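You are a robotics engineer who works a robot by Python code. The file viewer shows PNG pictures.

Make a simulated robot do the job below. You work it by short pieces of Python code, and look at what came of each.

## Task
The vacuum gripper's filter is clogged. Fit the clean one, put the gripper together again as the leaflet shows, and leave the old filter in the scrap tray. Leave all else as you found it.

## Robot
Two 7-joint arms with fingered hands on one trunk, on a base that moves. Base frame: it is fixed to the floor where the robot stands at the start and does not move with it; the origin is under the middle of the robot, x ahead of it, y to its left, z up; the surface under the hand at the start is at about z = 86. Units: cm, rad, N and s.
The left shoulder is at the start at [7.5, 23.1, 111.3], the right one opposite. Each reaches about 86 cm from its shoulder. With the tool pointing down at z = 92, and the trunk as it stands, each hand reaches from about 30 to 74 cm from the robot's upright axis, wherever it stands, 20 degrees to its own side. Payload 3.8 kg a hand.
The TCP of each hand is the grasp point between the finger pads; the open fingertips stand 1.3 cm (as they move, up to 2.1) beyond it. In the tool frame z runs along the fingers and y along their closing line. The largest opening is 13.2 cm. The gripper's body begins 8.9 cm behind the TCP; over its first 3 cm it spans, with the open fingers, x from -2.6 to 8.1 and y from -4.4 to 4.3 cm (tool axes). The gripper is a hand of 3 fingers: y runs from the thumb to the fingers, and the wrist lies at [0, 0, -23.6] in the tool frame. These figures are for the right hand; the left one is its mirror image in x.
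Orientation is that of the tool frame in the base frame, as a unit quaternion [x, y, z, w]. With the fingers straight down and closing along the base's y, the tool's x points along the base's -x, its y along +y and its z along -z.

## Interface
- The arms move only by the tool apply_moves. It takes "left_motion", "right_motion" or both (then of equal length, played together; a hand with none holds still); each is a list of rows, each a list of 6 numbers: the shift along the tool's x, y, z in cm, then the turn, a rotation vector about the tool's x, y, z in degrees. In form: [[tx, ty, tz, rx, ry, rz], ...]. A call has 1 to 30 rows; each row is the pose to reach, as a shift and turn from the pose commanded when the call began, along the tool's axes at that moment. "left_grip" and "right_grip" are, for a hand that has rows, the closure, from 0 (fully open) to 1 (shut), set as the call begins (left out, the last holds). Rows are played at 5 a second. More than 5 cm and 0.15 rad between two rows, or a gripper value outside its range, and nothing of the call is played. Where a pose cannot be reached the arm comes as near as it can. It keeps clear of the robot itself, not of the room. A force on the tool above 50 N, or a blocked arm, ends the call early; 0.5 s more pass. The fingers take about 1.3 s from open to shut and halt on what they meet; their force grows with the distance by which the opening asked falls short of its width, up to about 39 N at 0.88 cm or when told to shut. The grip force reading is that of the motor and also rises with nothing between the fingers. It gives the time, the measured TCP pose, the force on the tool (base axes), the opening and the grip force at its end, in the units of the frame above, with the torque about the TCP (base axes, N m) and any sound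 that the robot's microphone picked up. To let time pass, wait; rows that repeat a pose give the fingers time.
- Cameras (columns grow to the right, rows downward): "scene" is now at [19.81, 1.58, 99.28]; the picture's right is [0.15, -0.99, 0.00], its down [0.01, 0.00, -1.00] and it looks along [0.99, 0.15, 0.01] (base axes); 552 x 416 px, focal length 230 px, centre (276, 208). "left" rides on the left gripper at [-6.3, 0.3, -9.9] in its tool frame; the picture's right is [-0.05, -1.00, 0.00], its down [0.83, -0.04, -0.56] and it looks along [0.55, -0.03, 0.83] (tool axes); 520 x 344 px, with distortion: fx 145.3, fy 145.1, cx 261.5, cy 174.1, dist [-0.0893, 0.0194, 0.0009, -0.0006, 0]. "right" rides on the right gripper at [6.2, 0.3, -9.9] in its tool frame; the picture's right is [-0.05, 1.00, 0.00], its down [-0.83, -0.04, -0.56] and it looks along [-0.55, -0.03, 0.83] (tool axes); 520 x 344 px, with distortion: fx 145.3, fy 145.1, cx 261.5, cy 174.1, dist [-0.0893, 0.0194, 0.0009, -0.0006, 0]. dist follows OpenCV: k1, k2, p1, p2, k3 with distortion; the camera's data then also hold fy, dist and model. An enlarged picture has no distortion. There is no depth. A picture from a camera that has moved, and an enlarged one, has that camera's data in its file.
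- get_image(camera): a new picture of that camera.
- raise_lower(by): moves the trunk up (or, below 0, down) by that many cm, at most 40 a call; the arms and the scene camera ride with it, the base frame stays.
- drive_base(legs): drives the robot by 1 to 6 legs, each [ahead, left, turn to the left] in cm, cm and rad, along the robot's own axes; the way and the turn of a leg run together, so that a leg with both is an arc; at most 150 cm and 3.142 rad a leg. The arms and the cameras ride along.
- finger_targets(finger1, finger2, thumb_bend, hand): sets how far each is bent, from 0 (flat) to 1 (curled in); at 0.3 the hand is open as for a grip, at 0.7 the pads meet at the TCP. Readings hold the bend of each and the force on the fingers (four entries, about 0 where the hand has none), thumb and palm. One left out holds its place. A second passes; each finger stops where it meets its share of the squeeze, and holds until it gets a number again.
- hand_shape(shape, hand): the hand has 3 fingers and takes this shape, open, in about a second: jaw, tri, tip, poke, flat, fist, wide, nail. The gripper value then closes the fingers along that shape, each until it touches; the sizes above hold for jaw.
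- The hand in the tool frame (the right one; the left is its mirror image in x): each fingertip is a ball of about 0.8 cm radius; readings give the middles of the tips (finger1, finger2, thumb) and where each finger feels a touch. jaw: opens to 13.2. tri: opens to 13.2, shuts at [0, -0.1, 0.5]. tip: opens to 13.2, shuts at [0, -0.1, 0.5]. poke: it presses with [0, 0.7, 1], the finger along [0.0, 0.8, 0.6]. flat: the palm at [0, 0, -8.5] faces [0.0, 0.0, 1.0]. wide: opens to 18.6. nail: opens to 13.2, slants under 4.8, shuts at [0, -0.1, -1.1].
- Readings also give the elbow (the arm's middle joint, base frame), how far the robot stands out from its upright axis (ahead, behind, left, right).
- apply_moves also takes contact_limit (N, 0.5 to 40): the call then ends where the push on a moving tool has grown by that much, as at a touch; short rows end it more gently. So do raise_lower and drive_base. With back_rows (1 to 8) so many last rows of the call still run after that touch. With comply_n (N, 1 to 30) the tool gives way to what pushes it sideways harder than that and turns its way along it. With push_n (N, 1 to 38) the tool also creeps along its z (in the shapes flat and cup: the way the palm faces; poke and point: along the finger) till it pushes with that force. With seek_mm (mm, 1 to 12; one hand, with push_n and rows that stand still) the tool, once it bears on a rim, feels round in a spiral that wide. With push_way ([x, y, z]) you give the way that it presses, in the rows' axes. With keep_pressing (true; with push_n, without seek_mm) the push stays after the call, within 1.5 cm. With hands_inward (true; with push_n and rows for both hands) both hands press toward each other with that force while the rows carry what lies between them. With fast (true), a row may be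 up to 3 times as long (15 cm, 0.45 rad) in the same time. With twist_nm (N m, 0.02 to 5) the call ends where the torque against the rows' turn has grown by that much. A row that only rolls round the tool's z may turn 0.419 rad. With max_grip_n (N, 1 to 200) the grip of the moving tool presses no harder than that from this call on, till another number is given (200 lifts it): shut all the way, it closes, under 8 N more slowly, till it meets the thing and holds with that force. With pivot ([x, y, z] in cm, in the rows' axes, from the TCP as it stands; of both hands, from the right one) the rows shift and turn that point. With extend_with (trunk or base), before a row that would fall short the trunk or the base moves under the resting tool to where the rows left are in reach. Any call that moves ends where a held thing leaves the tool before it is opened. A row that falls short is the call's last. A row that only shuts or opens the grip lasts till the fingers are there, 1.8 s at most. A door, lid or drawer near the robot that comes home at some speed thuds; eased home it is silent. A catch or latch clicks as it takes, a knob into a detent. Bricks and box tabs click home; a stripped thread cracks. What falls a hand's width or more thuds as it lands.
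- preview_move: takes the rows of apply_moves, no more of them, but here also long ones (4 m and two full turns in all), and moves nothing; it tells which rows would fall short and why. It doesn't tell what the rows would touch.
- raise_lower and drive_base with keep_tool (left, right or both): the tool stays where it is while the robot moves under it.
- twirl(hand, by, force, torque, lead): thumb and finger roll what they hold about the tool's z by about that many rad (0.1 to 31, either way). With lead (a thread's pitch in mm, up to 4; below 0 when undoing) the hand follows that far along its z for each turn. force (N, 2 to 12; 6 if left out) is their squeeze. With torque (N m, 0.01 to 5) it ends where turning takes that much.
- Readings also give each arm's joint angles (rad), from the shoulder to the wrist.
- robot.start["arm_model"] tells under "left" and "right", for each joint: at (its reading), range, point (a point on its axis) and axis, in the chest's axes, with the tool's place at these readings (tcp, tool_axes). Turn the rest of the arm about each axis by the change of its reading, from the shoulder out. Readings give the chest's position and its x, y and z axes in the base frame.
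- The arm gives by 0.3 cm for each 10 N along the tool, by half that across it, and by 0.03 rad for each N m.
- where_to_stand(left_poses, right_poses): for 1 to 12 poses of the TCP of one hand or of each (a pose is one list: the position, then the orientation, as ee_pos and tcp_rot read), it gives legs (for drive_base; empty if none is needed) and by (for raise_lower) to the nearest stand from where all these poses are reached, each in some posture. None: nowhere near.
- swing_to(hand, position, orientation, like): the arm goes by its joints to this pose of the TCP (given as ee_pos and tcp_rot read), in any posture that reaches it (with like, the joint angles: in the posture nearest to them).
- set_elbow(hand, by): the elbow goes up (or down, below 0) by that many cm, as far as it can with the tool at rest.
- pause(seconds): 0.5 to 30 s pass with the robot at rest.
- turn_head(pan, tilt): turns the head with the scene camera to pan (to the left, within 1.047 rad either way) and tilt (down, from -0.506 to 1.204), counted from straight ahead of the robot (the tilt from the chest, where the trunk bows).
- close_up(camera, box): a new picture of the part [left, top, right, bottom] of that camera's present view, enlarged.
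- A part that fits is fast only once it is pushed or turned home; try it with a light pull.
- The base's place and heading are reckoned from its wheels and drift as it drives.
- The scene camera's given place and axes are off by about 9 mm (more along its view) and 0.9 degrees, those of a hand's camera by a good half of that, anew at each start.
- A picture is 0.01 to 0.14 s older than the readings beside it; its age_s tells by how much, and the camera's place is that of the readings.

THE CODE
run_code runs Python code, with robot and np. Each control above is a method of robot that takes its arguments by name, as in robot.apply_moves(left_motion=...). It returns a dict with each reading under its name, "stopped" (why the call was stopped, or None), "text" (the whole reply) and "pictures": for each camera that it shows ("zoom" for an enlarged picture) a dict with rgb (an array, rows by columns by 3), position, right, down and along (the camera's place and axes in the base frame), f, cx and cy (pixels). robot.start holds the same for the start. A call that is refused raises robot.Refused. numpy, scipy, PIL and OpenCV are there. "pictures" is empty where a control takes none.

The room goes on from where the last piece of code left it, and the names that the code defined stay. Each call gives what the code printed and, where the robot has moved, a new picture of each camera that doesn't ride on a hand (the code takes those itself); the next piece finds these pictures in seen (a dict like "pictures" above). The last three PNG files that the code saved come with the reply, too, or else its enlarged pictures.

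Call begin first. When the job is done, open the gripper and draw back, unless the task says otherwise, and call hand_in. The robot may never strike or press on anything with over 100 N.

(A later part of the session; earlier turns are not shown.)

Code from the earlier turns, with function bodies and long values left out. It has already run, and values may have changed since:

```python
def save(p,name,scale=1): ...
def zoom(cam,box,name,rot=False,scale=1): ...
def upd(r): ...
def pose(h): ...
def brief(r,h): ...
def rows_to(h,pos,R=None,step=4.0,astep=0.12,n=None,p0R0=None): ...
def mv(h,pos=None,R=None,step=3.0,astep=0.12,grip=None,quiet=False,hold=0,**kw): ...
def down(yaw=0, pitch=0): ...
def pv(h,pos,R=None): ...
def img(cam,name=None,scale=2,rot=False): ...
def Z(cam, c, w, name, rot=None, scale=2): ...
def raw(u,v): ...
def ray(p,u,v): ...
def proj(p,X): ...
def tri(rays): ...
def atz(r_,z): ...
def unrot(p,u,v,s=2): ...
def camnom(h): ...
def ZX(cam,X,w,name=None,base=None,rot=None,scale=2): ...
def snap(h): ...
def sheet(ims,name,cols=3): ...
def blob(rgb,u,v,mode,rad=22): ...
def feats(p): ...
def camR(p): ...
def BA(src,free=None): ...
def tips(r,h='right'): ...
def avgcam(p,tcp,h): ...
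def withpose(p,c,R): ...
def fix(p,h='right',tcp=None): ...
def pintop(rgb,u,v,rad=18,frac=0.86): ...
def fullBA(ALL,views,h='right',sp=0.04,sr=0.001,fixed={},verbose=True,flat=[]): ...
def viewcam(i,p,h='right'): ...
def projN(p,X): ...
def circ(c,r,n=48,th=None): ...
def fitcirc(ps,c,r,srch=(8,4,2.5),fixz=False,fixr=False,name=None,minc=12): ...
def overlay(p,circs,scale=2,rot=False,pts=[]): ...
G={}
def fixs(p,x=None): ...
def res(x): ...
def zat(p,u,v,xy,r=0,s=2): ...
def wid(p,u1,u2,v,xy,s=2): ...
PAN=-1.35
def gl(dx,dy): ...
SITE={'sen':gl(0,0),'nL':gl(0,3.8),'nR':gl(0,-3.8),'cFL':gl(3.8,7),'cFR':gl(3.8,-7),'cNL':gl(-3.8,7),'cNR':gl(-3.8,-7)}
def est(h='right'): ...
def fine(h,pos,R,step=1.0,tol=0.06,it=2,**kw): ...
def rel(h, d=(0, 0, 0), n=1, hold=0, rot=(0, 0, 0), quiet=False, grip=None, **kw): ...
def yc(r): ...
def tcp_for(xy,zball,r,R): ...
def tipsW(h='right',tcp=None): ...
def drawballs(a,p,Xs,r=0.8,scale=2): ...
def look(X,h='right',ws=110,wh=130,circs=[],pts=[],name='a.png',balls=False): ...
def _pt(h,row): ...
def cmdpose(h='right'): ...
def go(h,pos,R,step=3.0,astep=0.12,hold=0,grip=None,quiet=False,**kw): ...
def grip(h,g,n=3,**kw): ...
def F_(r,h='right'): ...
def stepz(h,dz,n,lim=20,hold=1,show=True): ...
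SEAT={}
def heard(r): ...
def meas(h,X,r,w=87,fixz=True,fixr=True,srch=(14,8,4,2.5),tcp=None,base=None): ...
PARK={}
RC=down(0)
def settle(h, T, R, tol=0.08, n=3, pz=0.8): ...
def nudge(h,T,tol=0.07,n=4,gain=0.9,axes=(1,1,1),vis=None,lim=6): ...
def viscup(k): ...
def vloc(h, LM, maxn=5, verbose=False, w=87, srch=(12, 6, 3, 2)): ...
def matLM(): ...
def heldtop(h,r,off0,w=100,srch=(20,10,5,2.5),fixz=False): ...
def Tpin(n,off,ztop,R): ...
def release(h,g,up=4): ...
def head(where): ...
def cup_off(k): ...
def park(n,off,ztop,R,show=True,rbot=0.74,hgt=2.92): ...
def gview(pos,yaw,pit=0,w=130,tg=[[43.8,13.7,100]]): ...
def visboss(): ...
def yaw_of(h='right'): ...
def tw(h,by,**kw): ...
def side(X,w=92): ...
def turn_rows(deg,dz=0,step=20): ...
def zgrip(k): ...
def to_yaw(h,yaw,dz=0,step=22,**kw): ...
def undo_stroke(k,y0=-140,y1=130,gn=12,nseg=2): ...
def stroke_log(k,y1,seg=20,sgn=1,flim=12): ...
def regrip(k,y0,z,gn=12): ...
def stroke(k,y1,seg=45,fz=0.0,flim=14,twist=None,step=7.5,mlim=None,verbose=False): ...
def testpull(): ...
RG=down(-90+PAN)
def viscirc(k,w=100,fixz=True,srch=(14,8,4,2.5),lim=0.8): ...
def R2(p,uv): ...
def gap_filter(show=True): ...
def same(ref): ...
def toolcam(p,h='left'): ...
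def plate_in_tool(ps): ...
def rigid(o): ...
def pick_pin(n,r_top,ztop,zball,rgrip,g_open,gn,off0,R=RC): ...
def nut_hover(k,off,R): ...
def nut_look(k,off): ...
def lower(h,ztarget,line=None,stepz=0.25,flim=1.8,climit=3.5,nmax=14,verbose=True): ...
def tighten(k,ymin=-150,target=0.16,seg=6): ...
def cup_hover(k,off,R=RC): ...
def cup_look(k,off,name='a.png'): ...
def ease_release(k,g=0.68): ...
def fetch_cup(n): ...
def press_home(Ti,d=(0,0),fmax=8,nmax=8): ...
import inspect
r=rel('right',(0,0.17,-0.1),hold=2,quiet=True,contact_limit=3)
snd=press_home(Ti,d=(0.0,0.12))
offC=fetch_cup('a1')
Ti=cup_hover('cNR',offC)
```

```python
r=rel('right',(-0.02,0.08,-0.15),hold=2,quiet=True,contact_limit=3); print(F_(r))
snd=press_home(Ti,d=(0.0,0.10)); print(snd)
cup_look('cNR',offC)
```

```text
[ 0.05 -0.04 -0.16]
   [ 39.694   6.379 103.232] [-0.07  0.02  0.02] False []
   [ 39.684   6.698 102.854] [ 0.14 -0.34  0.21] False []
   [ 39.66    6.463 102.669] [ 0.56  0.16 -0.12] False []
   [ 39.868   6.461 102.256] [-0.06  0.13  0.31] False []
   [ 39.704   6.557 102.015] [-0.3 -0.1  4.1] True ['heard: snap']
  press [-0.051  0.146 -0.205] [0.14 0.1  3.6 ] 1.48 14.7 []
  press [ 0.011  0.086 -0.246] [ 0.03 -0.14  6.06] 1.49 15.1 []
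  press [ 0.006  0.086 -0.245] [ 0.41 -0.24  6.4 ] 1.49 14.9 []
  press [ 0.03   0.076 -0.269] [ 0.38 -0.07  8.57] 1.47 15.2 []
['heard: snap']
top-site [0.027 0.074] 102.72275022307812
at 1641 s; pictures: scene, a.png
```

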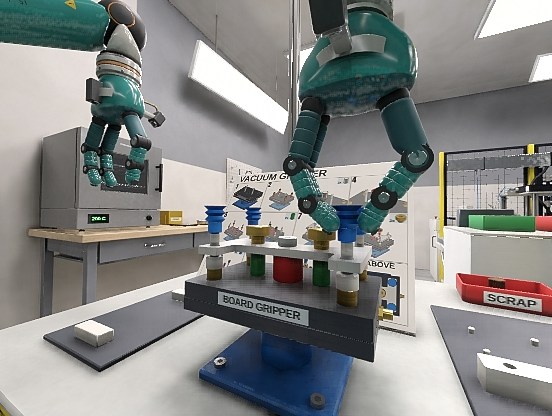

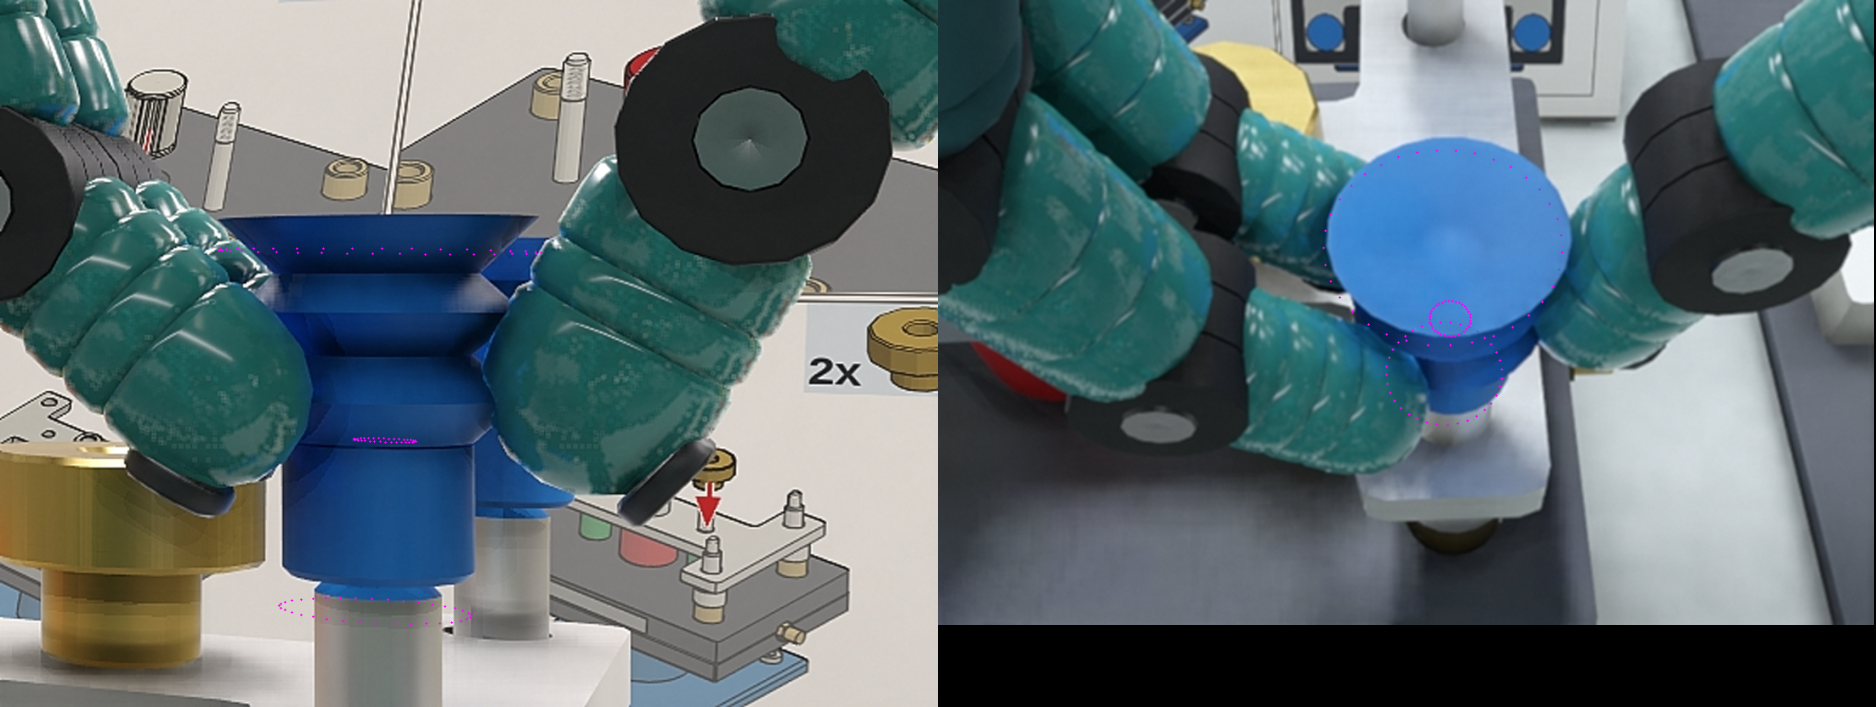

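```python
ease_release('cNR')
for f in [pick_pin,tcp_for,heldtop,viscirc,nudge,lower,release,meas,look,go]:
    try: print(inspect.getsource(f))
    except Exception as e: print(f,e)
print({k:np.round(v,3).tolist() for k,v in G.items()}); print(PARK, SEAT, PAN)
```

```text
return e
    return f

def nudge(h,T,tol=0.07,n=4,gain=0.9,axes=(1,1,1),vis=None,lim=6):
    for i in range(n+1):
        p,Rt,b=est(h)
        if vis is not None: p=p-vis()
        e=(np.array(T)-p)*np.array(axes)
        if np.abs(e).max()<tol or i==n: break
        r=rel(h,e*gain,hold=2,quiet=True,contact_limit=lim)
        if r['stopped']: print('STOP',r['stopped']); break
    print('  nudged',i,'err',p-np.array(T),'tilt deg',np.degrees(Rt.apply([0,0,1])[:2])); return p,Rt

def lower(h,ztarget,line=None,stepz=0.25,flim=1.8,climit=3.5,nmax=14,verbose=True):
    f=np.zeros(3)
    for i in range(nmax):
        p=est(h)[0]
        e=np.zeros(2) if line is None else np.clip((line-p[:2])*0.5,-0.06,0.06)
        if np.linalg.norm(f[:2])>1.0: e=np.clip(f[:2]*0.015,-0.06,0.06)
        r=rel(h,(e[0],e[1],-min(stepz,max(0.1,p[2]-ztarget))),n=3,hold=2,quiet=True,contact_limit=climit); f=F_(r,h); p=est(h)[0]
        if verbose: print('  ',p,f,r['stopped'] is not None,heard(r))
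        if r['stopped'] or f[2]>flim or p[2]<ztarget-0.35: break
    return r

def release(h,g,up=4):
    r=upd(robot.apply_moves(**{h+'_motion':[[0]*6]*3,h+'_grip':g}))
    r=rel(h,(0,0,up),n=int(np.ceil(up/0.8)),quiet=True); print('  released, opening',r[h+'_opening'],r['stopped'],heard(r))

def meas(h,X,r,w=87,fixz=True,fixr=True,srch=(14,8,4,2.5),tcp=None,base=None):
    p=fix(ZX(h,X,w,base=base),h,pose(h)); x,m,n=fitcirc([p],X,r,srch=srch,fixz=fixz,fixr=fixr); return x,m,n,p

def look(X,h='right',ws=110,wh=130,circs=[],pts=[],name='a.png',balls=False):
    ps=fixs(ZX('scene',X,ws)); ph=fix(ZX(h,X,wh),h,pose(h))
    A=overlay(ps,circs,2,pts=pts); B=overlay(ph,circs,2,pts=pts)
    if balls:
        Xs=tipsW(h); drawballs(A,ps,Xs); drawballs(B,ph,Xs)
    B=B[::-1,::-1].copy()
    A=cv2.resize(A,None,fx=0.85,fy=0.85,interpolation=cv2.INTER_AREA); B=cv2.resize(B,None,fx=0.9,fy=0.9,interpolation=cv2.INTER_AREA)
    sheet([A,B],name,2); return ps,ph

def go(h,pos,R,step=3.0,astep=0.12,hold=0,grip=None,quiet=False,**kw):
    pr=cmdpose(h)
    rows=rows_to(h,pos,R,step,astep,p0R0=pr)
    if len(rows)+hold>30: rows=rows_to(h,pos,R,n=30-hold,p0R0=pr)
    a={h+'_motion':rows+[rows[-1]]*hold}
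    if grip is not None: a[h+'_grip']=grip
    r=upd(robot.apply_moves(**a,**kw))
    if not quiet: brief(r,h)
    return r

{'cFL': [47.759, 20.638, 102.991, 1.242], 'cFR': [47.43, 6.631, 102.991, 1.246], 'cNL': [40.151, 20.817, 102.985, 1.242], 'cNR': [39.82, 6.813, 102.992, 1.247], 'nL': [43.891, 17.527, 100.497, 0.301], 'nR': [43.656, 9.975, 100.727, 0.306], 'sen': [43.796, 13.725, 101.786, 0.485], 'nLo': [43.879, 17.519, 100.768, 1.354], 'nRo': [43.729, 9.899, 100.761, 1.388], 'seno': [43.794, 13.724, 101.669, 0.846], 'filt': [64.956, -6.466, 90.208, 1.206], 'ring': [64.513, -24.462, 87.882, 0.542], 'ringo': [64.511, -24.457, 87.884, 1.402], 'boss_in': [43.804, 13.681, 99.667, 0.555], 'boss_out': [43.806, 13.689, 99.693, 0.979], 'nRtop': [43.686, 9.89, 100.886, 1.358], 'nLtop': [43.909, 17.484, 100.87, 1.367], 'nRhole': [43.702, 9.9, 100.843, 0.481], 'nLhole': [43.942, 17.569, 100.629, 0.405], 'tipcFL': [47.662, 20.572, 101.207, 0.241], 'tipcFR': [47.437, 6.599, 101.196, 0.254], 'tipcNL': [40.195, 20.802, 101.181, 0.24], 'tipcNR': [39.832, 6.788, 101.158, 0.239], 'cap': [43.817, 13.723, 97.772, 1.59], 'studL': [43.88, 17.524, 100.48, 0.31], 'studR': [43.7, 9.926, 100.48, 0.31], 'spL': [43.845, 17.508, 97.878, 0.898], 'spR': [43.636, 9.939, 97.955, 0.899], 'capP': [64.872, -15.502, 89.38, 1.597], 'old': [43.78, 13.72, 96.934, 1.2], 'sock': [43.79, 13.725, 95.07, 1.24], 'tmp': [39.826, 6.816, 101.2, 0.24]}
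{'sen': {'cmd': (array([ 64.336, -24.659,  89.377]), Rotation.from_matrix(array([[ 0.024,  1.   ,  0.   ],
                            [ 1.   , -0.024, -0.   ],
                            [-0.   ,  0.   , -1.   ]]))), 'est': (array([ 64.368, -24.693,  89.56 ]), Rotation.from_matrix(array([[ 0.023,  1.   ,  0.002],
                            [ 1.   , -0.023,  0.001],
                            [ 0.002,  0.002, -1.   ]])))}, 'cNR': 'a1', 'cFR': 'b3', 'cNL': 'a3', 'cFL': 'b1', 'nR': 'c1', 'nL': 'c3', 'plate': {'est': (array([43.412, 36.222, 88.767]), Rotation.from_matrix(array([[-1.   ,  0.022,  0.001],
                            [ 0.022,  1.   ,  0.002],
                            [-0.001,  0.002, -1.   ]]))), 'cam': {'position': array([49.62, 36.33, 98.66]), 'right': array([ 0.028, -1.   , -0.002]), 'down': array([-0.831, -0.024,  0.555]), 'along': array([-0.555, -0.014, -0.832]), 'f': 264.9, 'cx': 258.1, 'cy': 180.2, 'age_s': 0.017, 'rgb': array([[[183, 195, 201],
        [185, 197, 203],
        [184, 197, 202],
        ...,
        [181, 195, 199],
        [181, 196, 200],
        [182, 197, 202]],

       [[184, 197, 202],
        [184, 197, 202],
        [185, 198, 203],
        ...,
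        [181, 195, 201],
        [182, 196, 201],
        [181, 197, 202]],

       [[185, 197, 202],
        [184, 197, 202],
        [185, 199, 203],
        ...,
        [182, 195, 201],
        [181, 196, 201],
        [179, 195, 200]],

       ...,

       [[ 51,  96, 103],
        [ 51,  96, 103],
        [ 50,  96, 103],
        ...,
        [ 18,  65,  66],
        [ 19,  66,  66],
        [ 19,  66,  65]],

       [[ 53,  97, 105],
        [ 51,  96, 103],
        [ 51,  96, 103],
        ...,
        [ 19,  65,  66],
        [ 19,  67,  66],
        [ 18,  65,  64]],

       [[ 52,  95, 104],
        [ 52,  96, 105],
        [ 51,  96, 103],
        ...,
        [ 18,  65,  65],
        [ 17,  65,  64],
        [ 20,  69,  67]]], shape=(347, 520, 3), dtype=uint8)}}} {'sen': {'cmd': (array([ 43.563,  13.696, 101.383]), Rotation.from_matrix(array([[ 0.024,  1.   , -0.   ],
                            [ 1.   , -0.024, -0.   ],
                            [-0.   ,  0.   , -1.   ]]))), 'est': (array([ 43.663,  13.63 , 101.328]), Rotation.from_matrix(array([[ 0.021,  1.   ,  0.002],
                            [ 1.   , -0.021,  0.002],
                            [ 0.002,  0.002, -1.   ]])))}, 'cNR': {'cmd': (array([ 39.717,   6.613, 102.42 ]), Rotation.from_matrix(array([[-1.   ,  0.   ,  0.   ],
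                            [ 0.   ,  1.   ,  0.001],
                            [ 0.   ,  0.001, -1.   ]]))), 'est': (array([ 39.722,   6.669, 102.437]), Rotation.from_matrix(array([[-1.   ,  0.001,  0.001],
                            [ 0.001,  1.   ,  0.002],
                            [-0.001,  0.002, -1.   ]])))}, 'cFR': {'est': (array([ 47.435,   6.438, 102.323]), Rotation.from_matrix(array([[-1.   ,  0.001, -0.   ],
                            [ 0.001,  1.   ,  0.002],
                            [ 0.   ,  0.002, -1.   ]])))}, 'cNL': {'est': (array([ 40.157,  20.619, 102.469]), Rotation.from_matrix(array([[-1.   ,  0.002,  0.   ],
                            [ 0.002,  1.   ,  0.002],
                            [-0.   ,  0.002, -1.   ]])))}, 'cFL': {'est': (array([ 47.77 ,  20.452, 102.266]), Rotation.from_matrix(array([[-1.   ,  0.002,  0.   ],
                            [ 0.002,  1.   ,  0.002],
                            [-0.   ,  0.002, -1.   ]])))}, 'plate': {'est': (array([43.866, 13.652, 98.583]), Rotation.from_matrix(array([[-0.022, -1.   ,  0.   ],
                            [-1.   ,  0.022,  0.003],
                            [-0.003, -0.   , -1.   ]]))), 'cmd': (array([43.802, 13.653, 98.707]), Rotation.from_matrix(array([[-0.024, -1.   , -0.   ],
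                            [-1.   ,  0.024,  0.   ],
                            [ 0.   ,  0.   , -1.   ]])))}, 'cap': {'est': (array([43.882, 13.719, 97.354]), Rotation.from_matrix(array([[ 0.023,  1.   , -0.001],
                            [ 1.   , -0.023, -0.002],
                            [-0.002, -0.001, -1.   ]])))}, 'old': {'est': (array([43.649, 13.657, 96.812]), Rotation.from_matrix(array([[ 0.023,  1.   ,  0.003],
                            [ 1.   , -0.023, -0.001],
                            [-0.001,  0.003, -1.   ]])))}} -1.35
at 1647 s; pictures: scene, 3447_zoom.png
```

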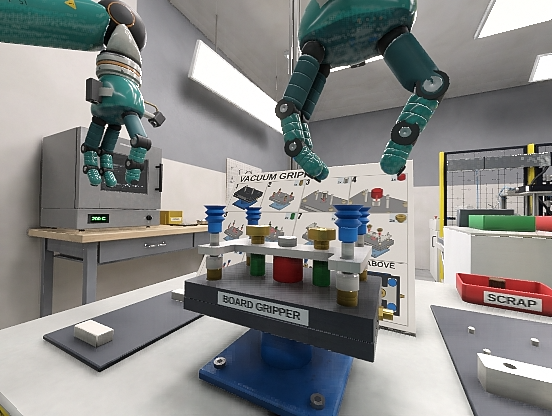

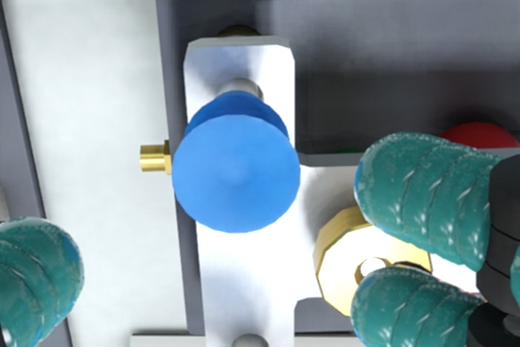

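```python
x,m,n,ph=meas('right',G['cNR'][:3],G['cNR'][3],w=100,fixz=False,srch=(20,10,5,2.5)); print(x[:3]-G['cNR'][:3],m)
print(est()[0])
```

```text
[-0.012 -0.049  0.028] 0.21886038179039147
[ 39.763   6.527 106.551]
at 1647 s; pictures: 3450_zoom.png
```

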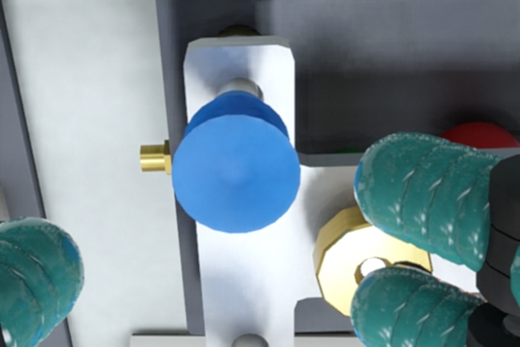

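```python
p=est()[0]
go('right',[p[0],p[1],109],RC,quiet=True)
go('right',[48,-10,108],RC,quiet=True,grip=0.72); head('m')
T=tcp_for(np.array([64.53,-24.49]),89.13,0.85,RG); print(T)
r=go('right',np.r_[T[:2],100],RG,quiet=True); print(r['stopped'])
r=go('right',T+[0,0,2.8],RG,step=1.5,quiet=True,hold=1,contact_limit=4); print(r['stopped'],r['right_opening'])
x,m,n,ph=meas('right',[64.53,-24.49,90.07],0.485,w=100,fixz=True,srch=(20,10,5,2.5)); print(x,m,n)
x2,m,n,ph=meas('right',x[:3],0.485,w=100,fixz=False,srch=(6,4,2.5)); print(x2,m,n)
print(est()[0])
look([64.53,-24.49,89.5],ws=70,wh=130,circs=[np.r_[x[:3],0.485],np.r_[x[:2],89.95,0.85]],balls=True);
```

```text
[ 64.324 -24.485  89.6  ]
None
None 3.73
[ 64.499 -24.571  90.07    0.485] 0.26116918159356106 48
[ 64.507 -24.483  90.237   0.485] 0.23378776525926886 48
[ 64.341 -24.365  92.282]
at 1659 s; pictures: scene, a.png
```

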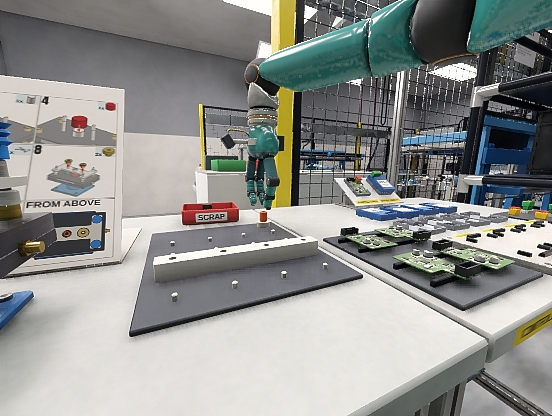

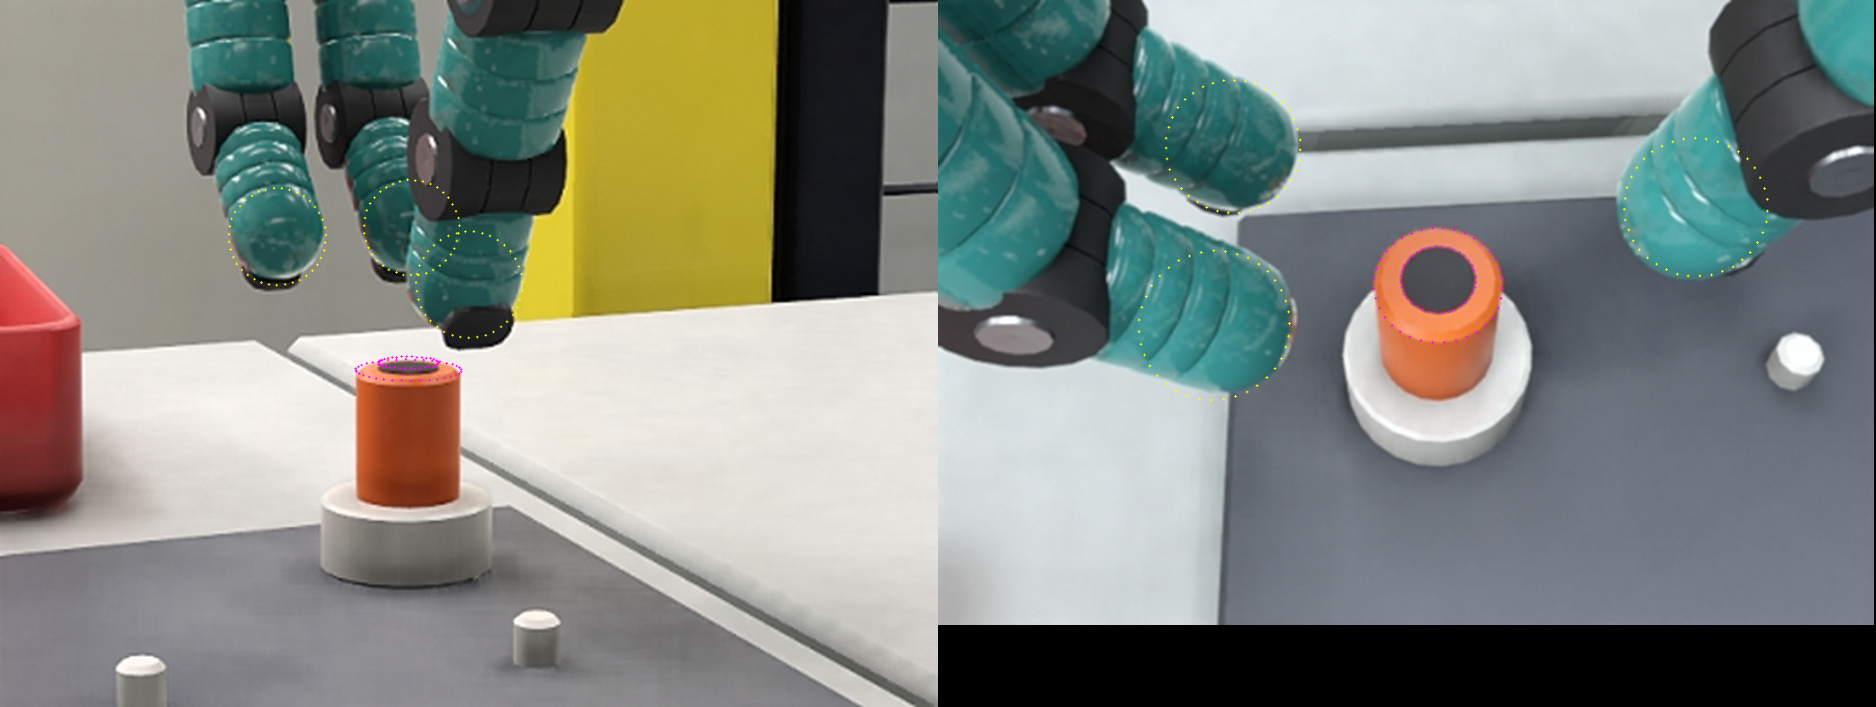

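```python
G['tmp']=np.r_[64.51,-24.53,90.07,0.485]; v=viscirc('tmp',fixz=True,srch=(20,10,5,2.5),w=100)
T=tcp_for(G['tmp'][:2],89.13,0.85,RG); print(T)
nudge('right',T+[0,0,2.8],axes=(1,1,0),tol=0.08,vis=v,gain=0.8)
r=rel('right',(0,0,T[2]-est()[0][2]),n=6,hold=1,contact_limit=4,quiet=True); assert not r['stopped']
nudge('right',T,tol=0.06,gain=0.7,vis=v)
print(est()[0],v())
look([64.53,-24.49,89.5],ws=70,wh=130,circs=[G['tmp']],balls=True);
```

```text
[ 64.304 -24.525  89.6  ]
  nudged 2 err [-0.047  0.044 -0.054] tilt deg [ 0.205 -0.065]
  nudged 2 err [0.    0.042 0.043] tilt deg [ 0.205 -0.086]
[ 64.334 -24.64   89.643] [ 0.029 -0.158  0.   ]
at 1664 s; pictures: scene, a.png
```

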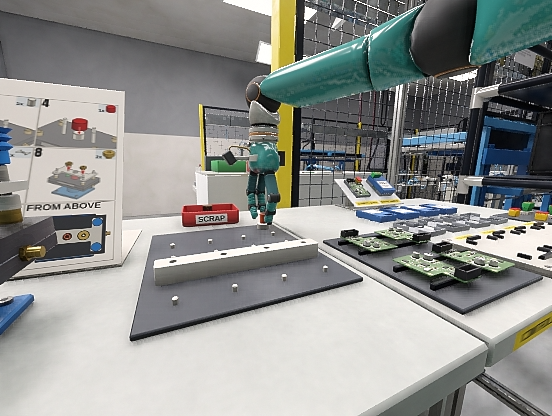

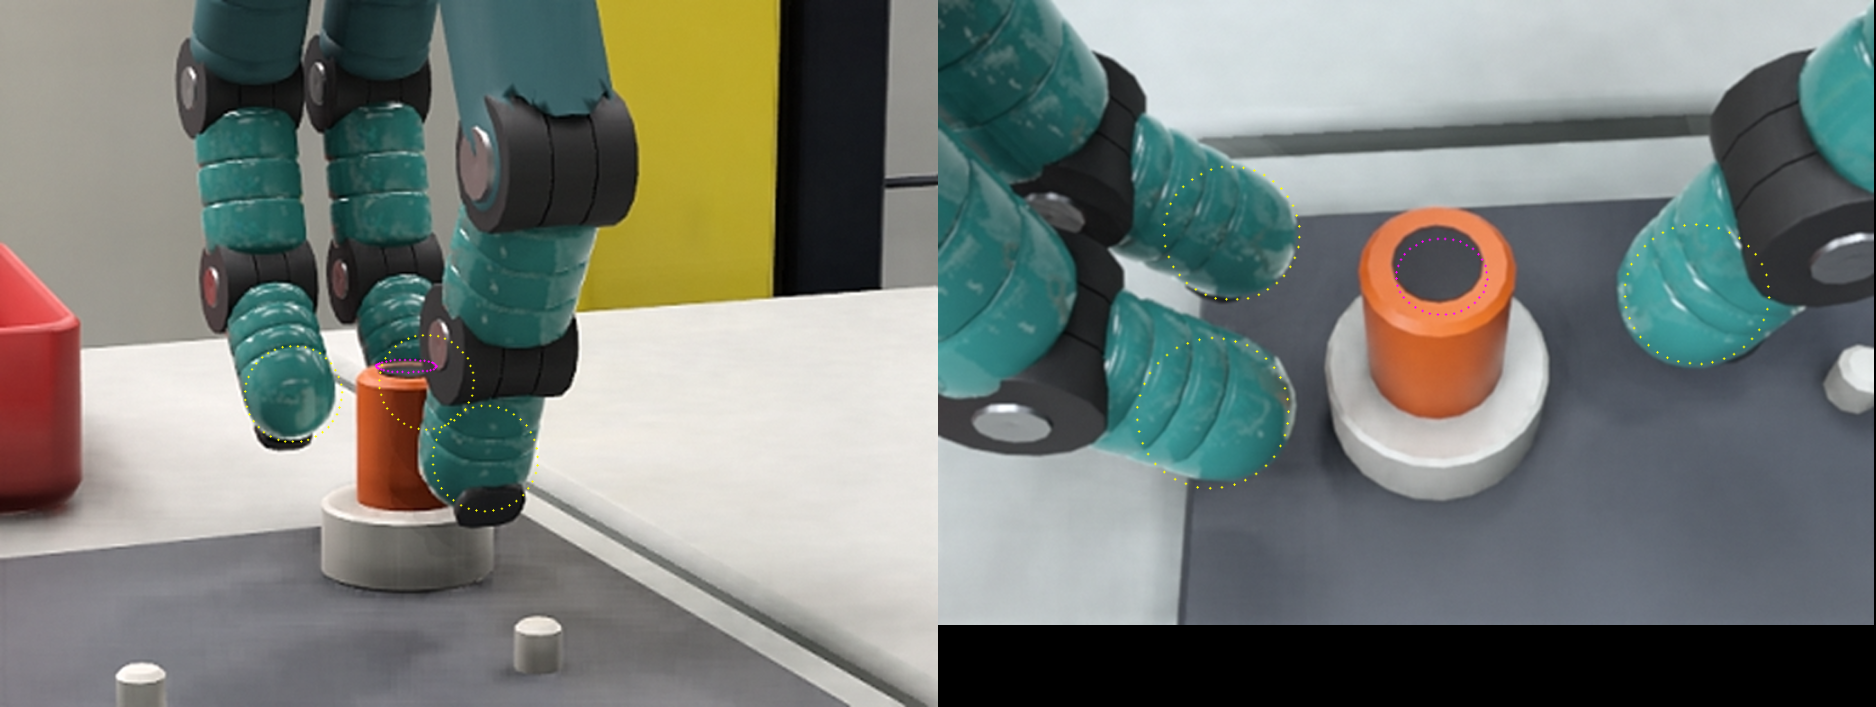

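```python
r=grip('right',1.0,max_grip_n=15)
o1=heldtop('right',0.485,[0.1,0.13,-0.46],w=100,fixz=False)
r=rel('right',(0,0,2.4),n=8,contact_limit=5,hold=1,quiet=True); print(r['stopped'],F_(r),heard(r))
offS=heldtop('right',0.485,o1,w=100,fixz=False)
p,Rt,b=est(); top=p+Rt.apply(offS)
look(top-[0,0,1.5],ws=70,wh=130,circs=[np.r_[top,0.485],np.r_[top-[0,0,2.2],0.85],np.r_[top-[0,0,3.1],0.5]]);
```

```text
right t 1665.7 stop: None | ee_pos=[64.23, -24.67, 89.59] tcp_rot=[0.716, 0.698, 0.0, 0.002] ft_force=[0.3, 0.2, 0.2] moment=[-0.02, -0.02, -0.01] opening=0.91 grip_force=10.2
   > right joints allow a turn about the tool's z of: [2.443, -3.491]
   tips [[1.19, 1.28, 0.44], [-1.19, 1.39, 0.56], [-0.08, -1.0, 0.35]] ff [3.9, 4.9, 0.1, 0.0, 8.8, 0.0]
  held top in tool [ 1.819  0.508 -3.108] 0.66 29
None [-0.7  0.4  0. ] []
  held top in tool [ 1.861  0.531 -3.151] 0.7 28
at 1668 s; pictures: scene, a.png
```

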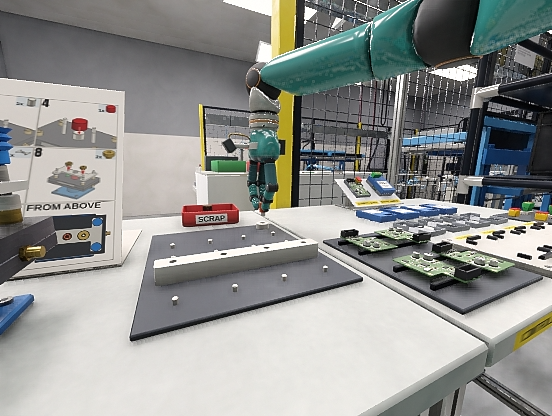

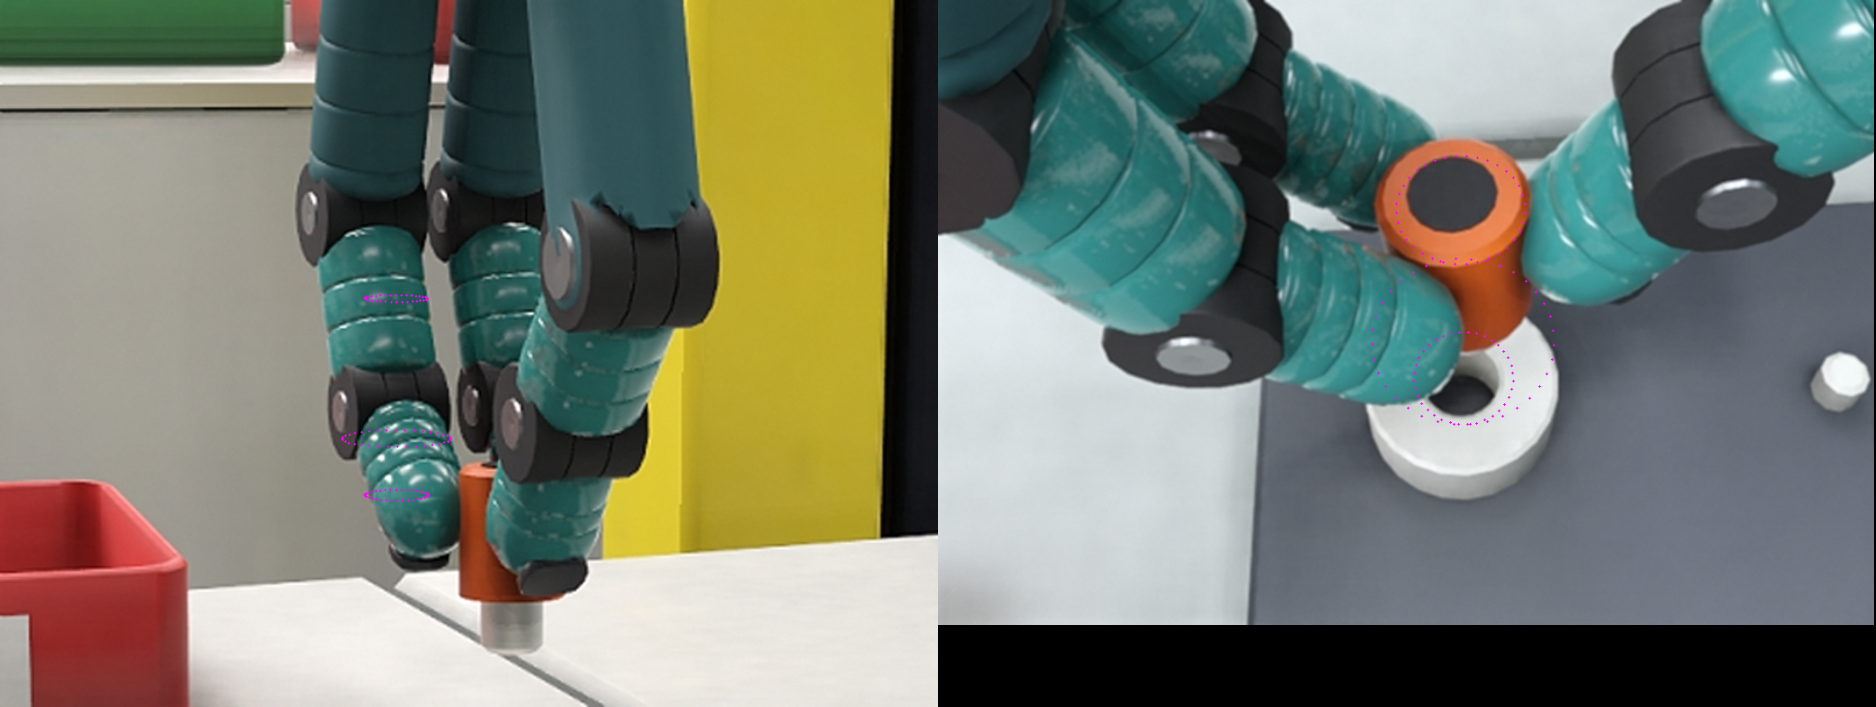

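```python
offS=heldtop('right',0.485,[0.05,0.35,-0.55],w=100,fixz=True,srch=(12,6,3,2))
offS=heldtop('right',0.485,offS,w=100,fixz=False,srch=(4,2.5,2))
p=est()[0]
go('right',[p[0],p[1],100],RG,quiet=True)
Pv=np.array([44.,-12.,100.5]); 
yaw=np.degrees(np.arctan2(Pv[1]-1.5,Pv[0]-19.8)); print(yaw)
Rv=down(yaw)
r=go('right',Pv,Rv,quiet=True,hold=2); print(r['stopped'],r['right_opening'])
offS=heldtop('right',0.485,offS,w=100,fixz=False,srch=(6,4,2.5,2))
p,Rt,b=est(); top=p+Rt.apply(offS)
ps,ph=look(top-[0,0,1.5],ws=92,wh=130,circs=[np.r_[top,0.485],np.r_[top-[0,0,2.2],0.85],np.r_[top-[0,0,3.1],0.5]]);
```

```text
held top in tool [-0.033  0.537 -0.549] 0.28 48
  held top in tool [ 0.014  0.54  -0.615] 0.32 48
-29.15501720958146
None 0.79
  held top in tool [ 0.026  0.484 -0.606] 0.22 48
at 1671 s; pictures: scene, a.png
```

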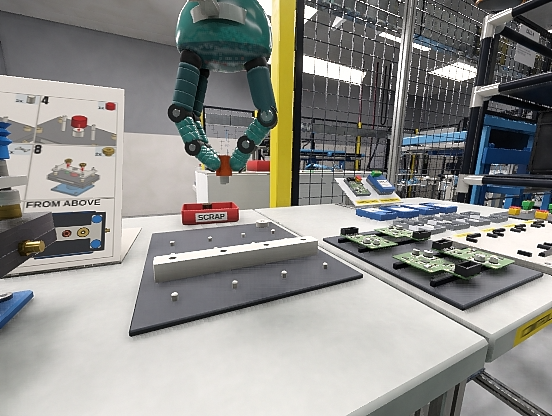

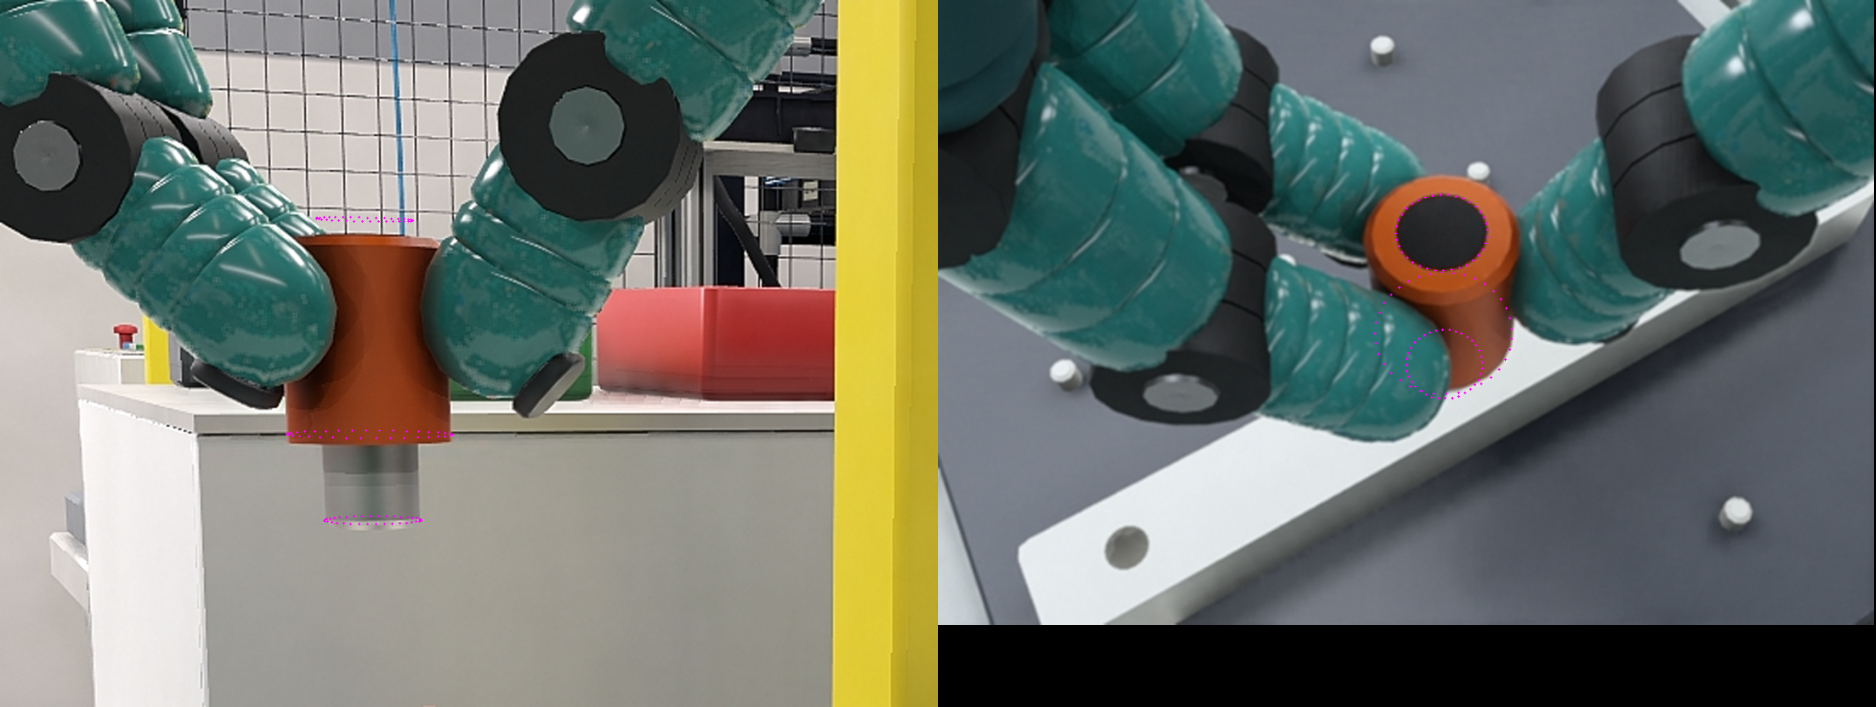

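```python
go('right',[45,-8,109],down(-60),quiet=True); head('g')
Ti=np.r_[SITE['sen'],101.786]-RG.apply(offS); print(Ti)
r=go('right',np.r_[Ti[:2],109],RG,quiet=True); print(r['stopped'])
r=go('right',Ti+[0,0,3.6],RG,step=1,quiet=True,hold=1,contact_limit=3); print(r['stopped'])
nudge('right',Ti+[0,0,3.6],tol=0.08,gain=0.7,axes=(1,1,0),n=3)
offS=heldtop('right',0.485,offS,w=100,fixz=False,srch=(6,4,2.5,2))
for k in ['boss_in','boss_out']:
    x,m,n,ph=meas('right',G[k][:3],G[k][3],w=87,fixz=True,srch=(10,6,4,2.5)); print(k,x,m,n)
def sen_look(name='a.png'):
    p,Rt,b=est(); top=p+Rt.apply(offS); print('top-site',top[:2]-SITE['sen'],top[2])
    return look(np.r_[SITE['sen'],100.8],ws=92,wh=110,circs=[np.r_[top,0.485],np.r_[top-[0,0,2.2],0.85],np.r_[top-[0,0,3.1],0.5],G['boss_in'],G['boss_out']],name=name)
sen_look();
```

```text
[ 43.305  13.71  101.18 ]
None
None
  nudged 0 err [0.041 0.007 0.058] tilt deg [ 0.01  -0.032]
  held top in tool [ 0.045  0.515 -0.647] 0.25 48
boss_in [43.944 13.706 99.667  0.555] 0.46857986785717676 35
boss_out [43.911 13.7   99.693  0.979] 0.2514254086756252 30
top-site [0.072 0.024] 105.48513813650133
at 1679 s; pictures: scene, a.png
```

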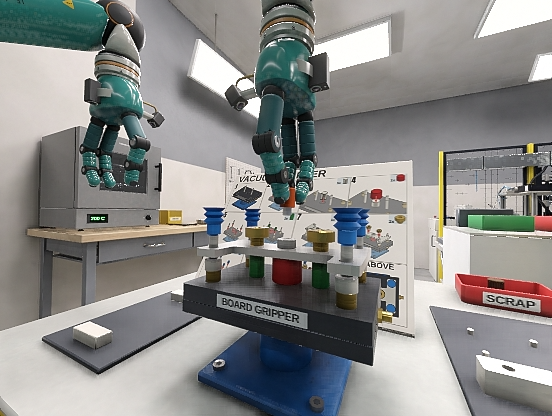

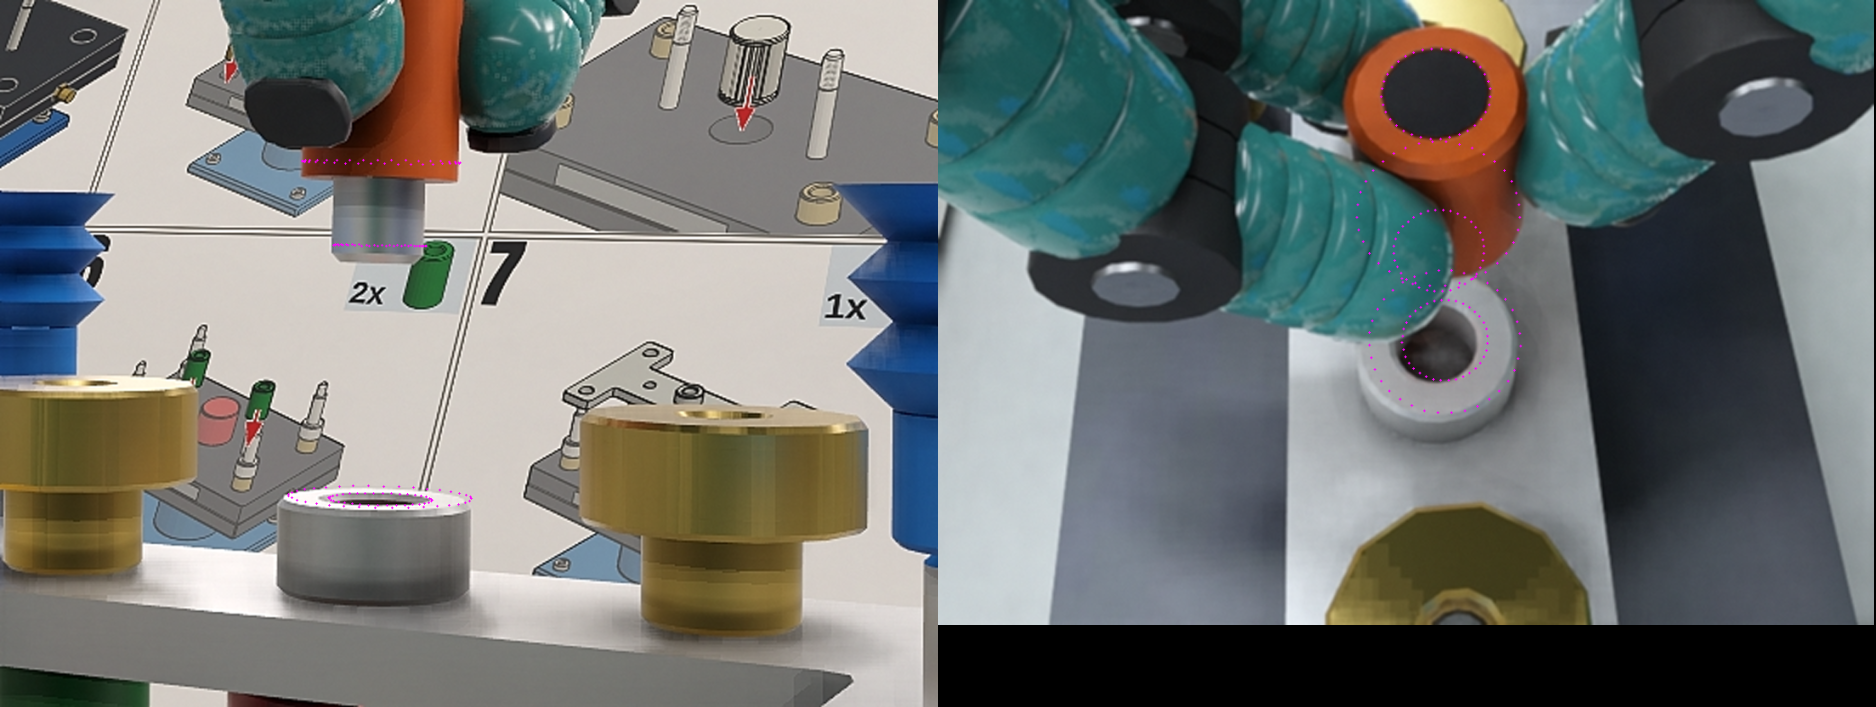

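```python
B=np.array([43.92,13.72])
Ti=np.r_[B-RG.apply(offS)[:2],101.33]; print(Ti)
r=rel('right',(0.04,0,Ti[2]+1.35-est()[0][2]),n=6,hold=2,quiet=True,contact_limit=3); print(r['stopped'])
nudge('right',Ti+[0,0,1.35],tol=0.05,gain=0.7,axes=(1,1,0),n=3)
offS=heldtop('right',0.485,offS,w=100,fixz=False,srch=(6,4,2.5,2))
sen_look();
```

```text
[ 43.404  13.687 101.33 ]
None
  nudged 3 err [-0.083 -0.073  0.047] tilt deg [ 0.003 -0.025]
  held top in tool [ 0.492  0.585 -1.313] 0.75 15
top-site [0.129 0.366] 104.040112834852
at 1684 s; pictures: scene, a.png
```

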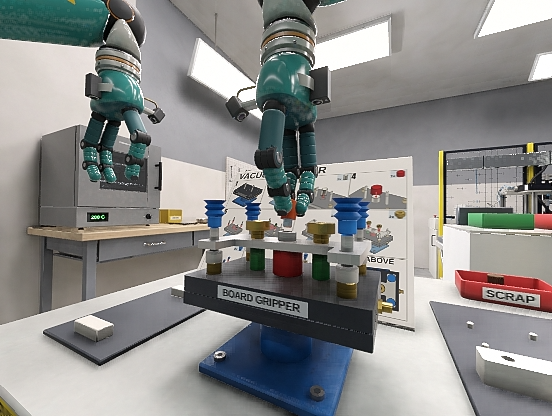

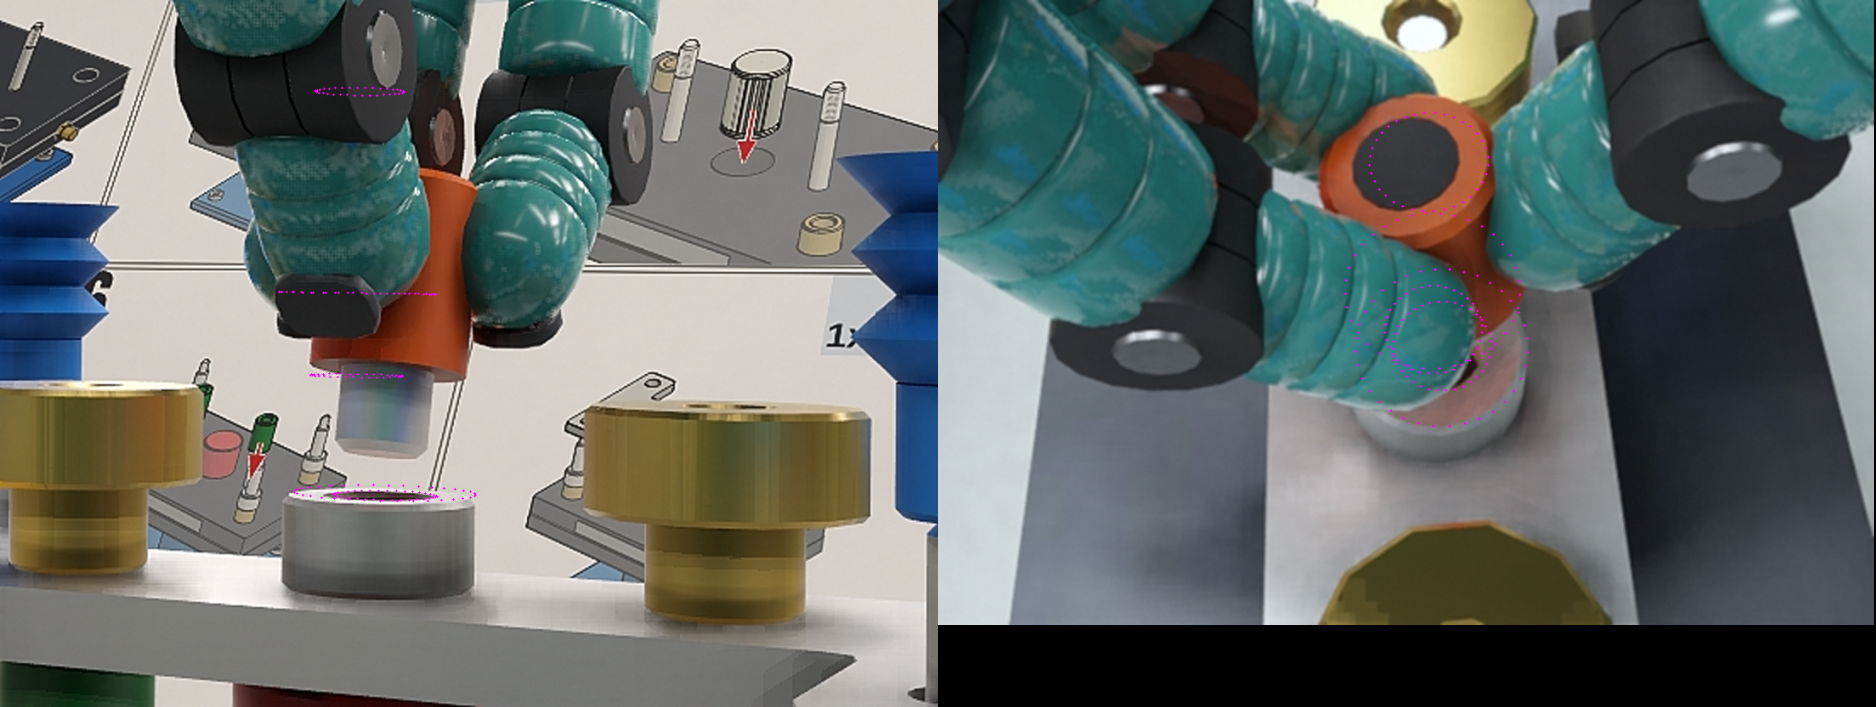

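```python
r=upd(robot.pause(seconds=0.5)); brief(r,'right')
print(r['text'][:1500])
p,Rt,b=est()
offS=np.array([-0.03,0.75,-0.6])
offS=heldtop('right',0.485,offS,w=100,fixz=True,srch=(10,6,4,2.5))
p,Rt,b=est(); top=p+Rt.apply(offS); print(p,top)
ps,ph=look(np.r_[SITE['sen'],101.3],ws=70,wh=90,circs=[np.r_[top,0.485],np.r_[top-[0,0,2.2],0.85],np.r_[top-[0,0,3.1],0.5],np.r_[B,99.667,0.555]],balls=True)
```

```text
right t 1684.4 stop: None | ee_pos=[43.22, 13.62, 102.74] tcp_rot=[0.716, 0.698, 0.0, 0.0] ft_force=[0.2, 0.5, 0.1] moment=[0.0, 0.0, 0.03] opening=0.49 grip_force=14.5
time: 1684.4
left_ee_pos: [42.05, 42.19, 107.46]
left_tcp_rot: [-0.001, 1.0, -0.001, -0.001]
left_ft_force: [0.4, 0.5, 0.5]
left_mean force: [0.01, 0.31, 0.03]
left_moment: [0.0, 0.03, 0.0]
left_opening: 5.76
left_grip_force: 0.1
left_shape: jaw
left_bend: [0.53, 0.53, 0.53]
left_finger forces: [0.0, 0.0, 0.1, 0.0, 0.0, 0.1]
left_fingertips: [[-1.2, 3.74, 0.48], [1.21, 3.72, 0.42], [0.02, -3.75, 0.55]]
left_joint angles: [1.861, 1.803, -1.063, 1.782, -1.215, 1.864, -1.068]
left_elbow: [15.9, 53.21, 121.54]
right_ee_pos: [43.22, 13.62, 102.74]
right_tcp_rot: [0.716, 0.698, 0.0, 0.0]
right_ft_force: [0.2, 0.5, 0.1]
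right_mean force: [0.06, 0.03, -0.25]
right_moment: [0.0, 0.0, 0.03]
right_opening: 0.49
right_grip_force: 14.5
right_shape: jaw
right_bend: [0.69, 0.68, 0.71]
right_finger forces: [5.9, 8.7, 0.1, 0.0, 11.9, 0.1]
right_fingertips: [[1.18, 1.04, 0.42], [-1.22, 1.23, 0.5], [0.02, -0.69, 0.33]]
right_touch: [[0.64, 0.78, 0.82], [-0.85, 1.06, 0.55], [0.01, -0.17, 0.34]]
right_joint angles: [2.398, 0.367, -1.461, 1.29, 2.021, -1.541, 1.445]
right_elbow: [36.03, -15.53, 125.96]
trunk travel left (down, up): [-41.1, 7.1]
robot x, y, heading: [0.06, 0.01, -0.003]
stands out: [50.8, 28.0, 60.3, 30.4]
chest position: [3.04, -0.02, 111.34]
chest axes: [[0.925, 0.0, -0.3799], [0.0, 1.0, 0.0], [0.3799, 0.0, 0.925]]
head pan, tilt: [0.449, 0.002]
  held top in tool [ 0.02   0.779 -0.6  ] 1.2 48
[ 43.321  13.607 102.718] [ 44.101  13.607 103.318]
at 1684 s; pictures: scene, a.png
```

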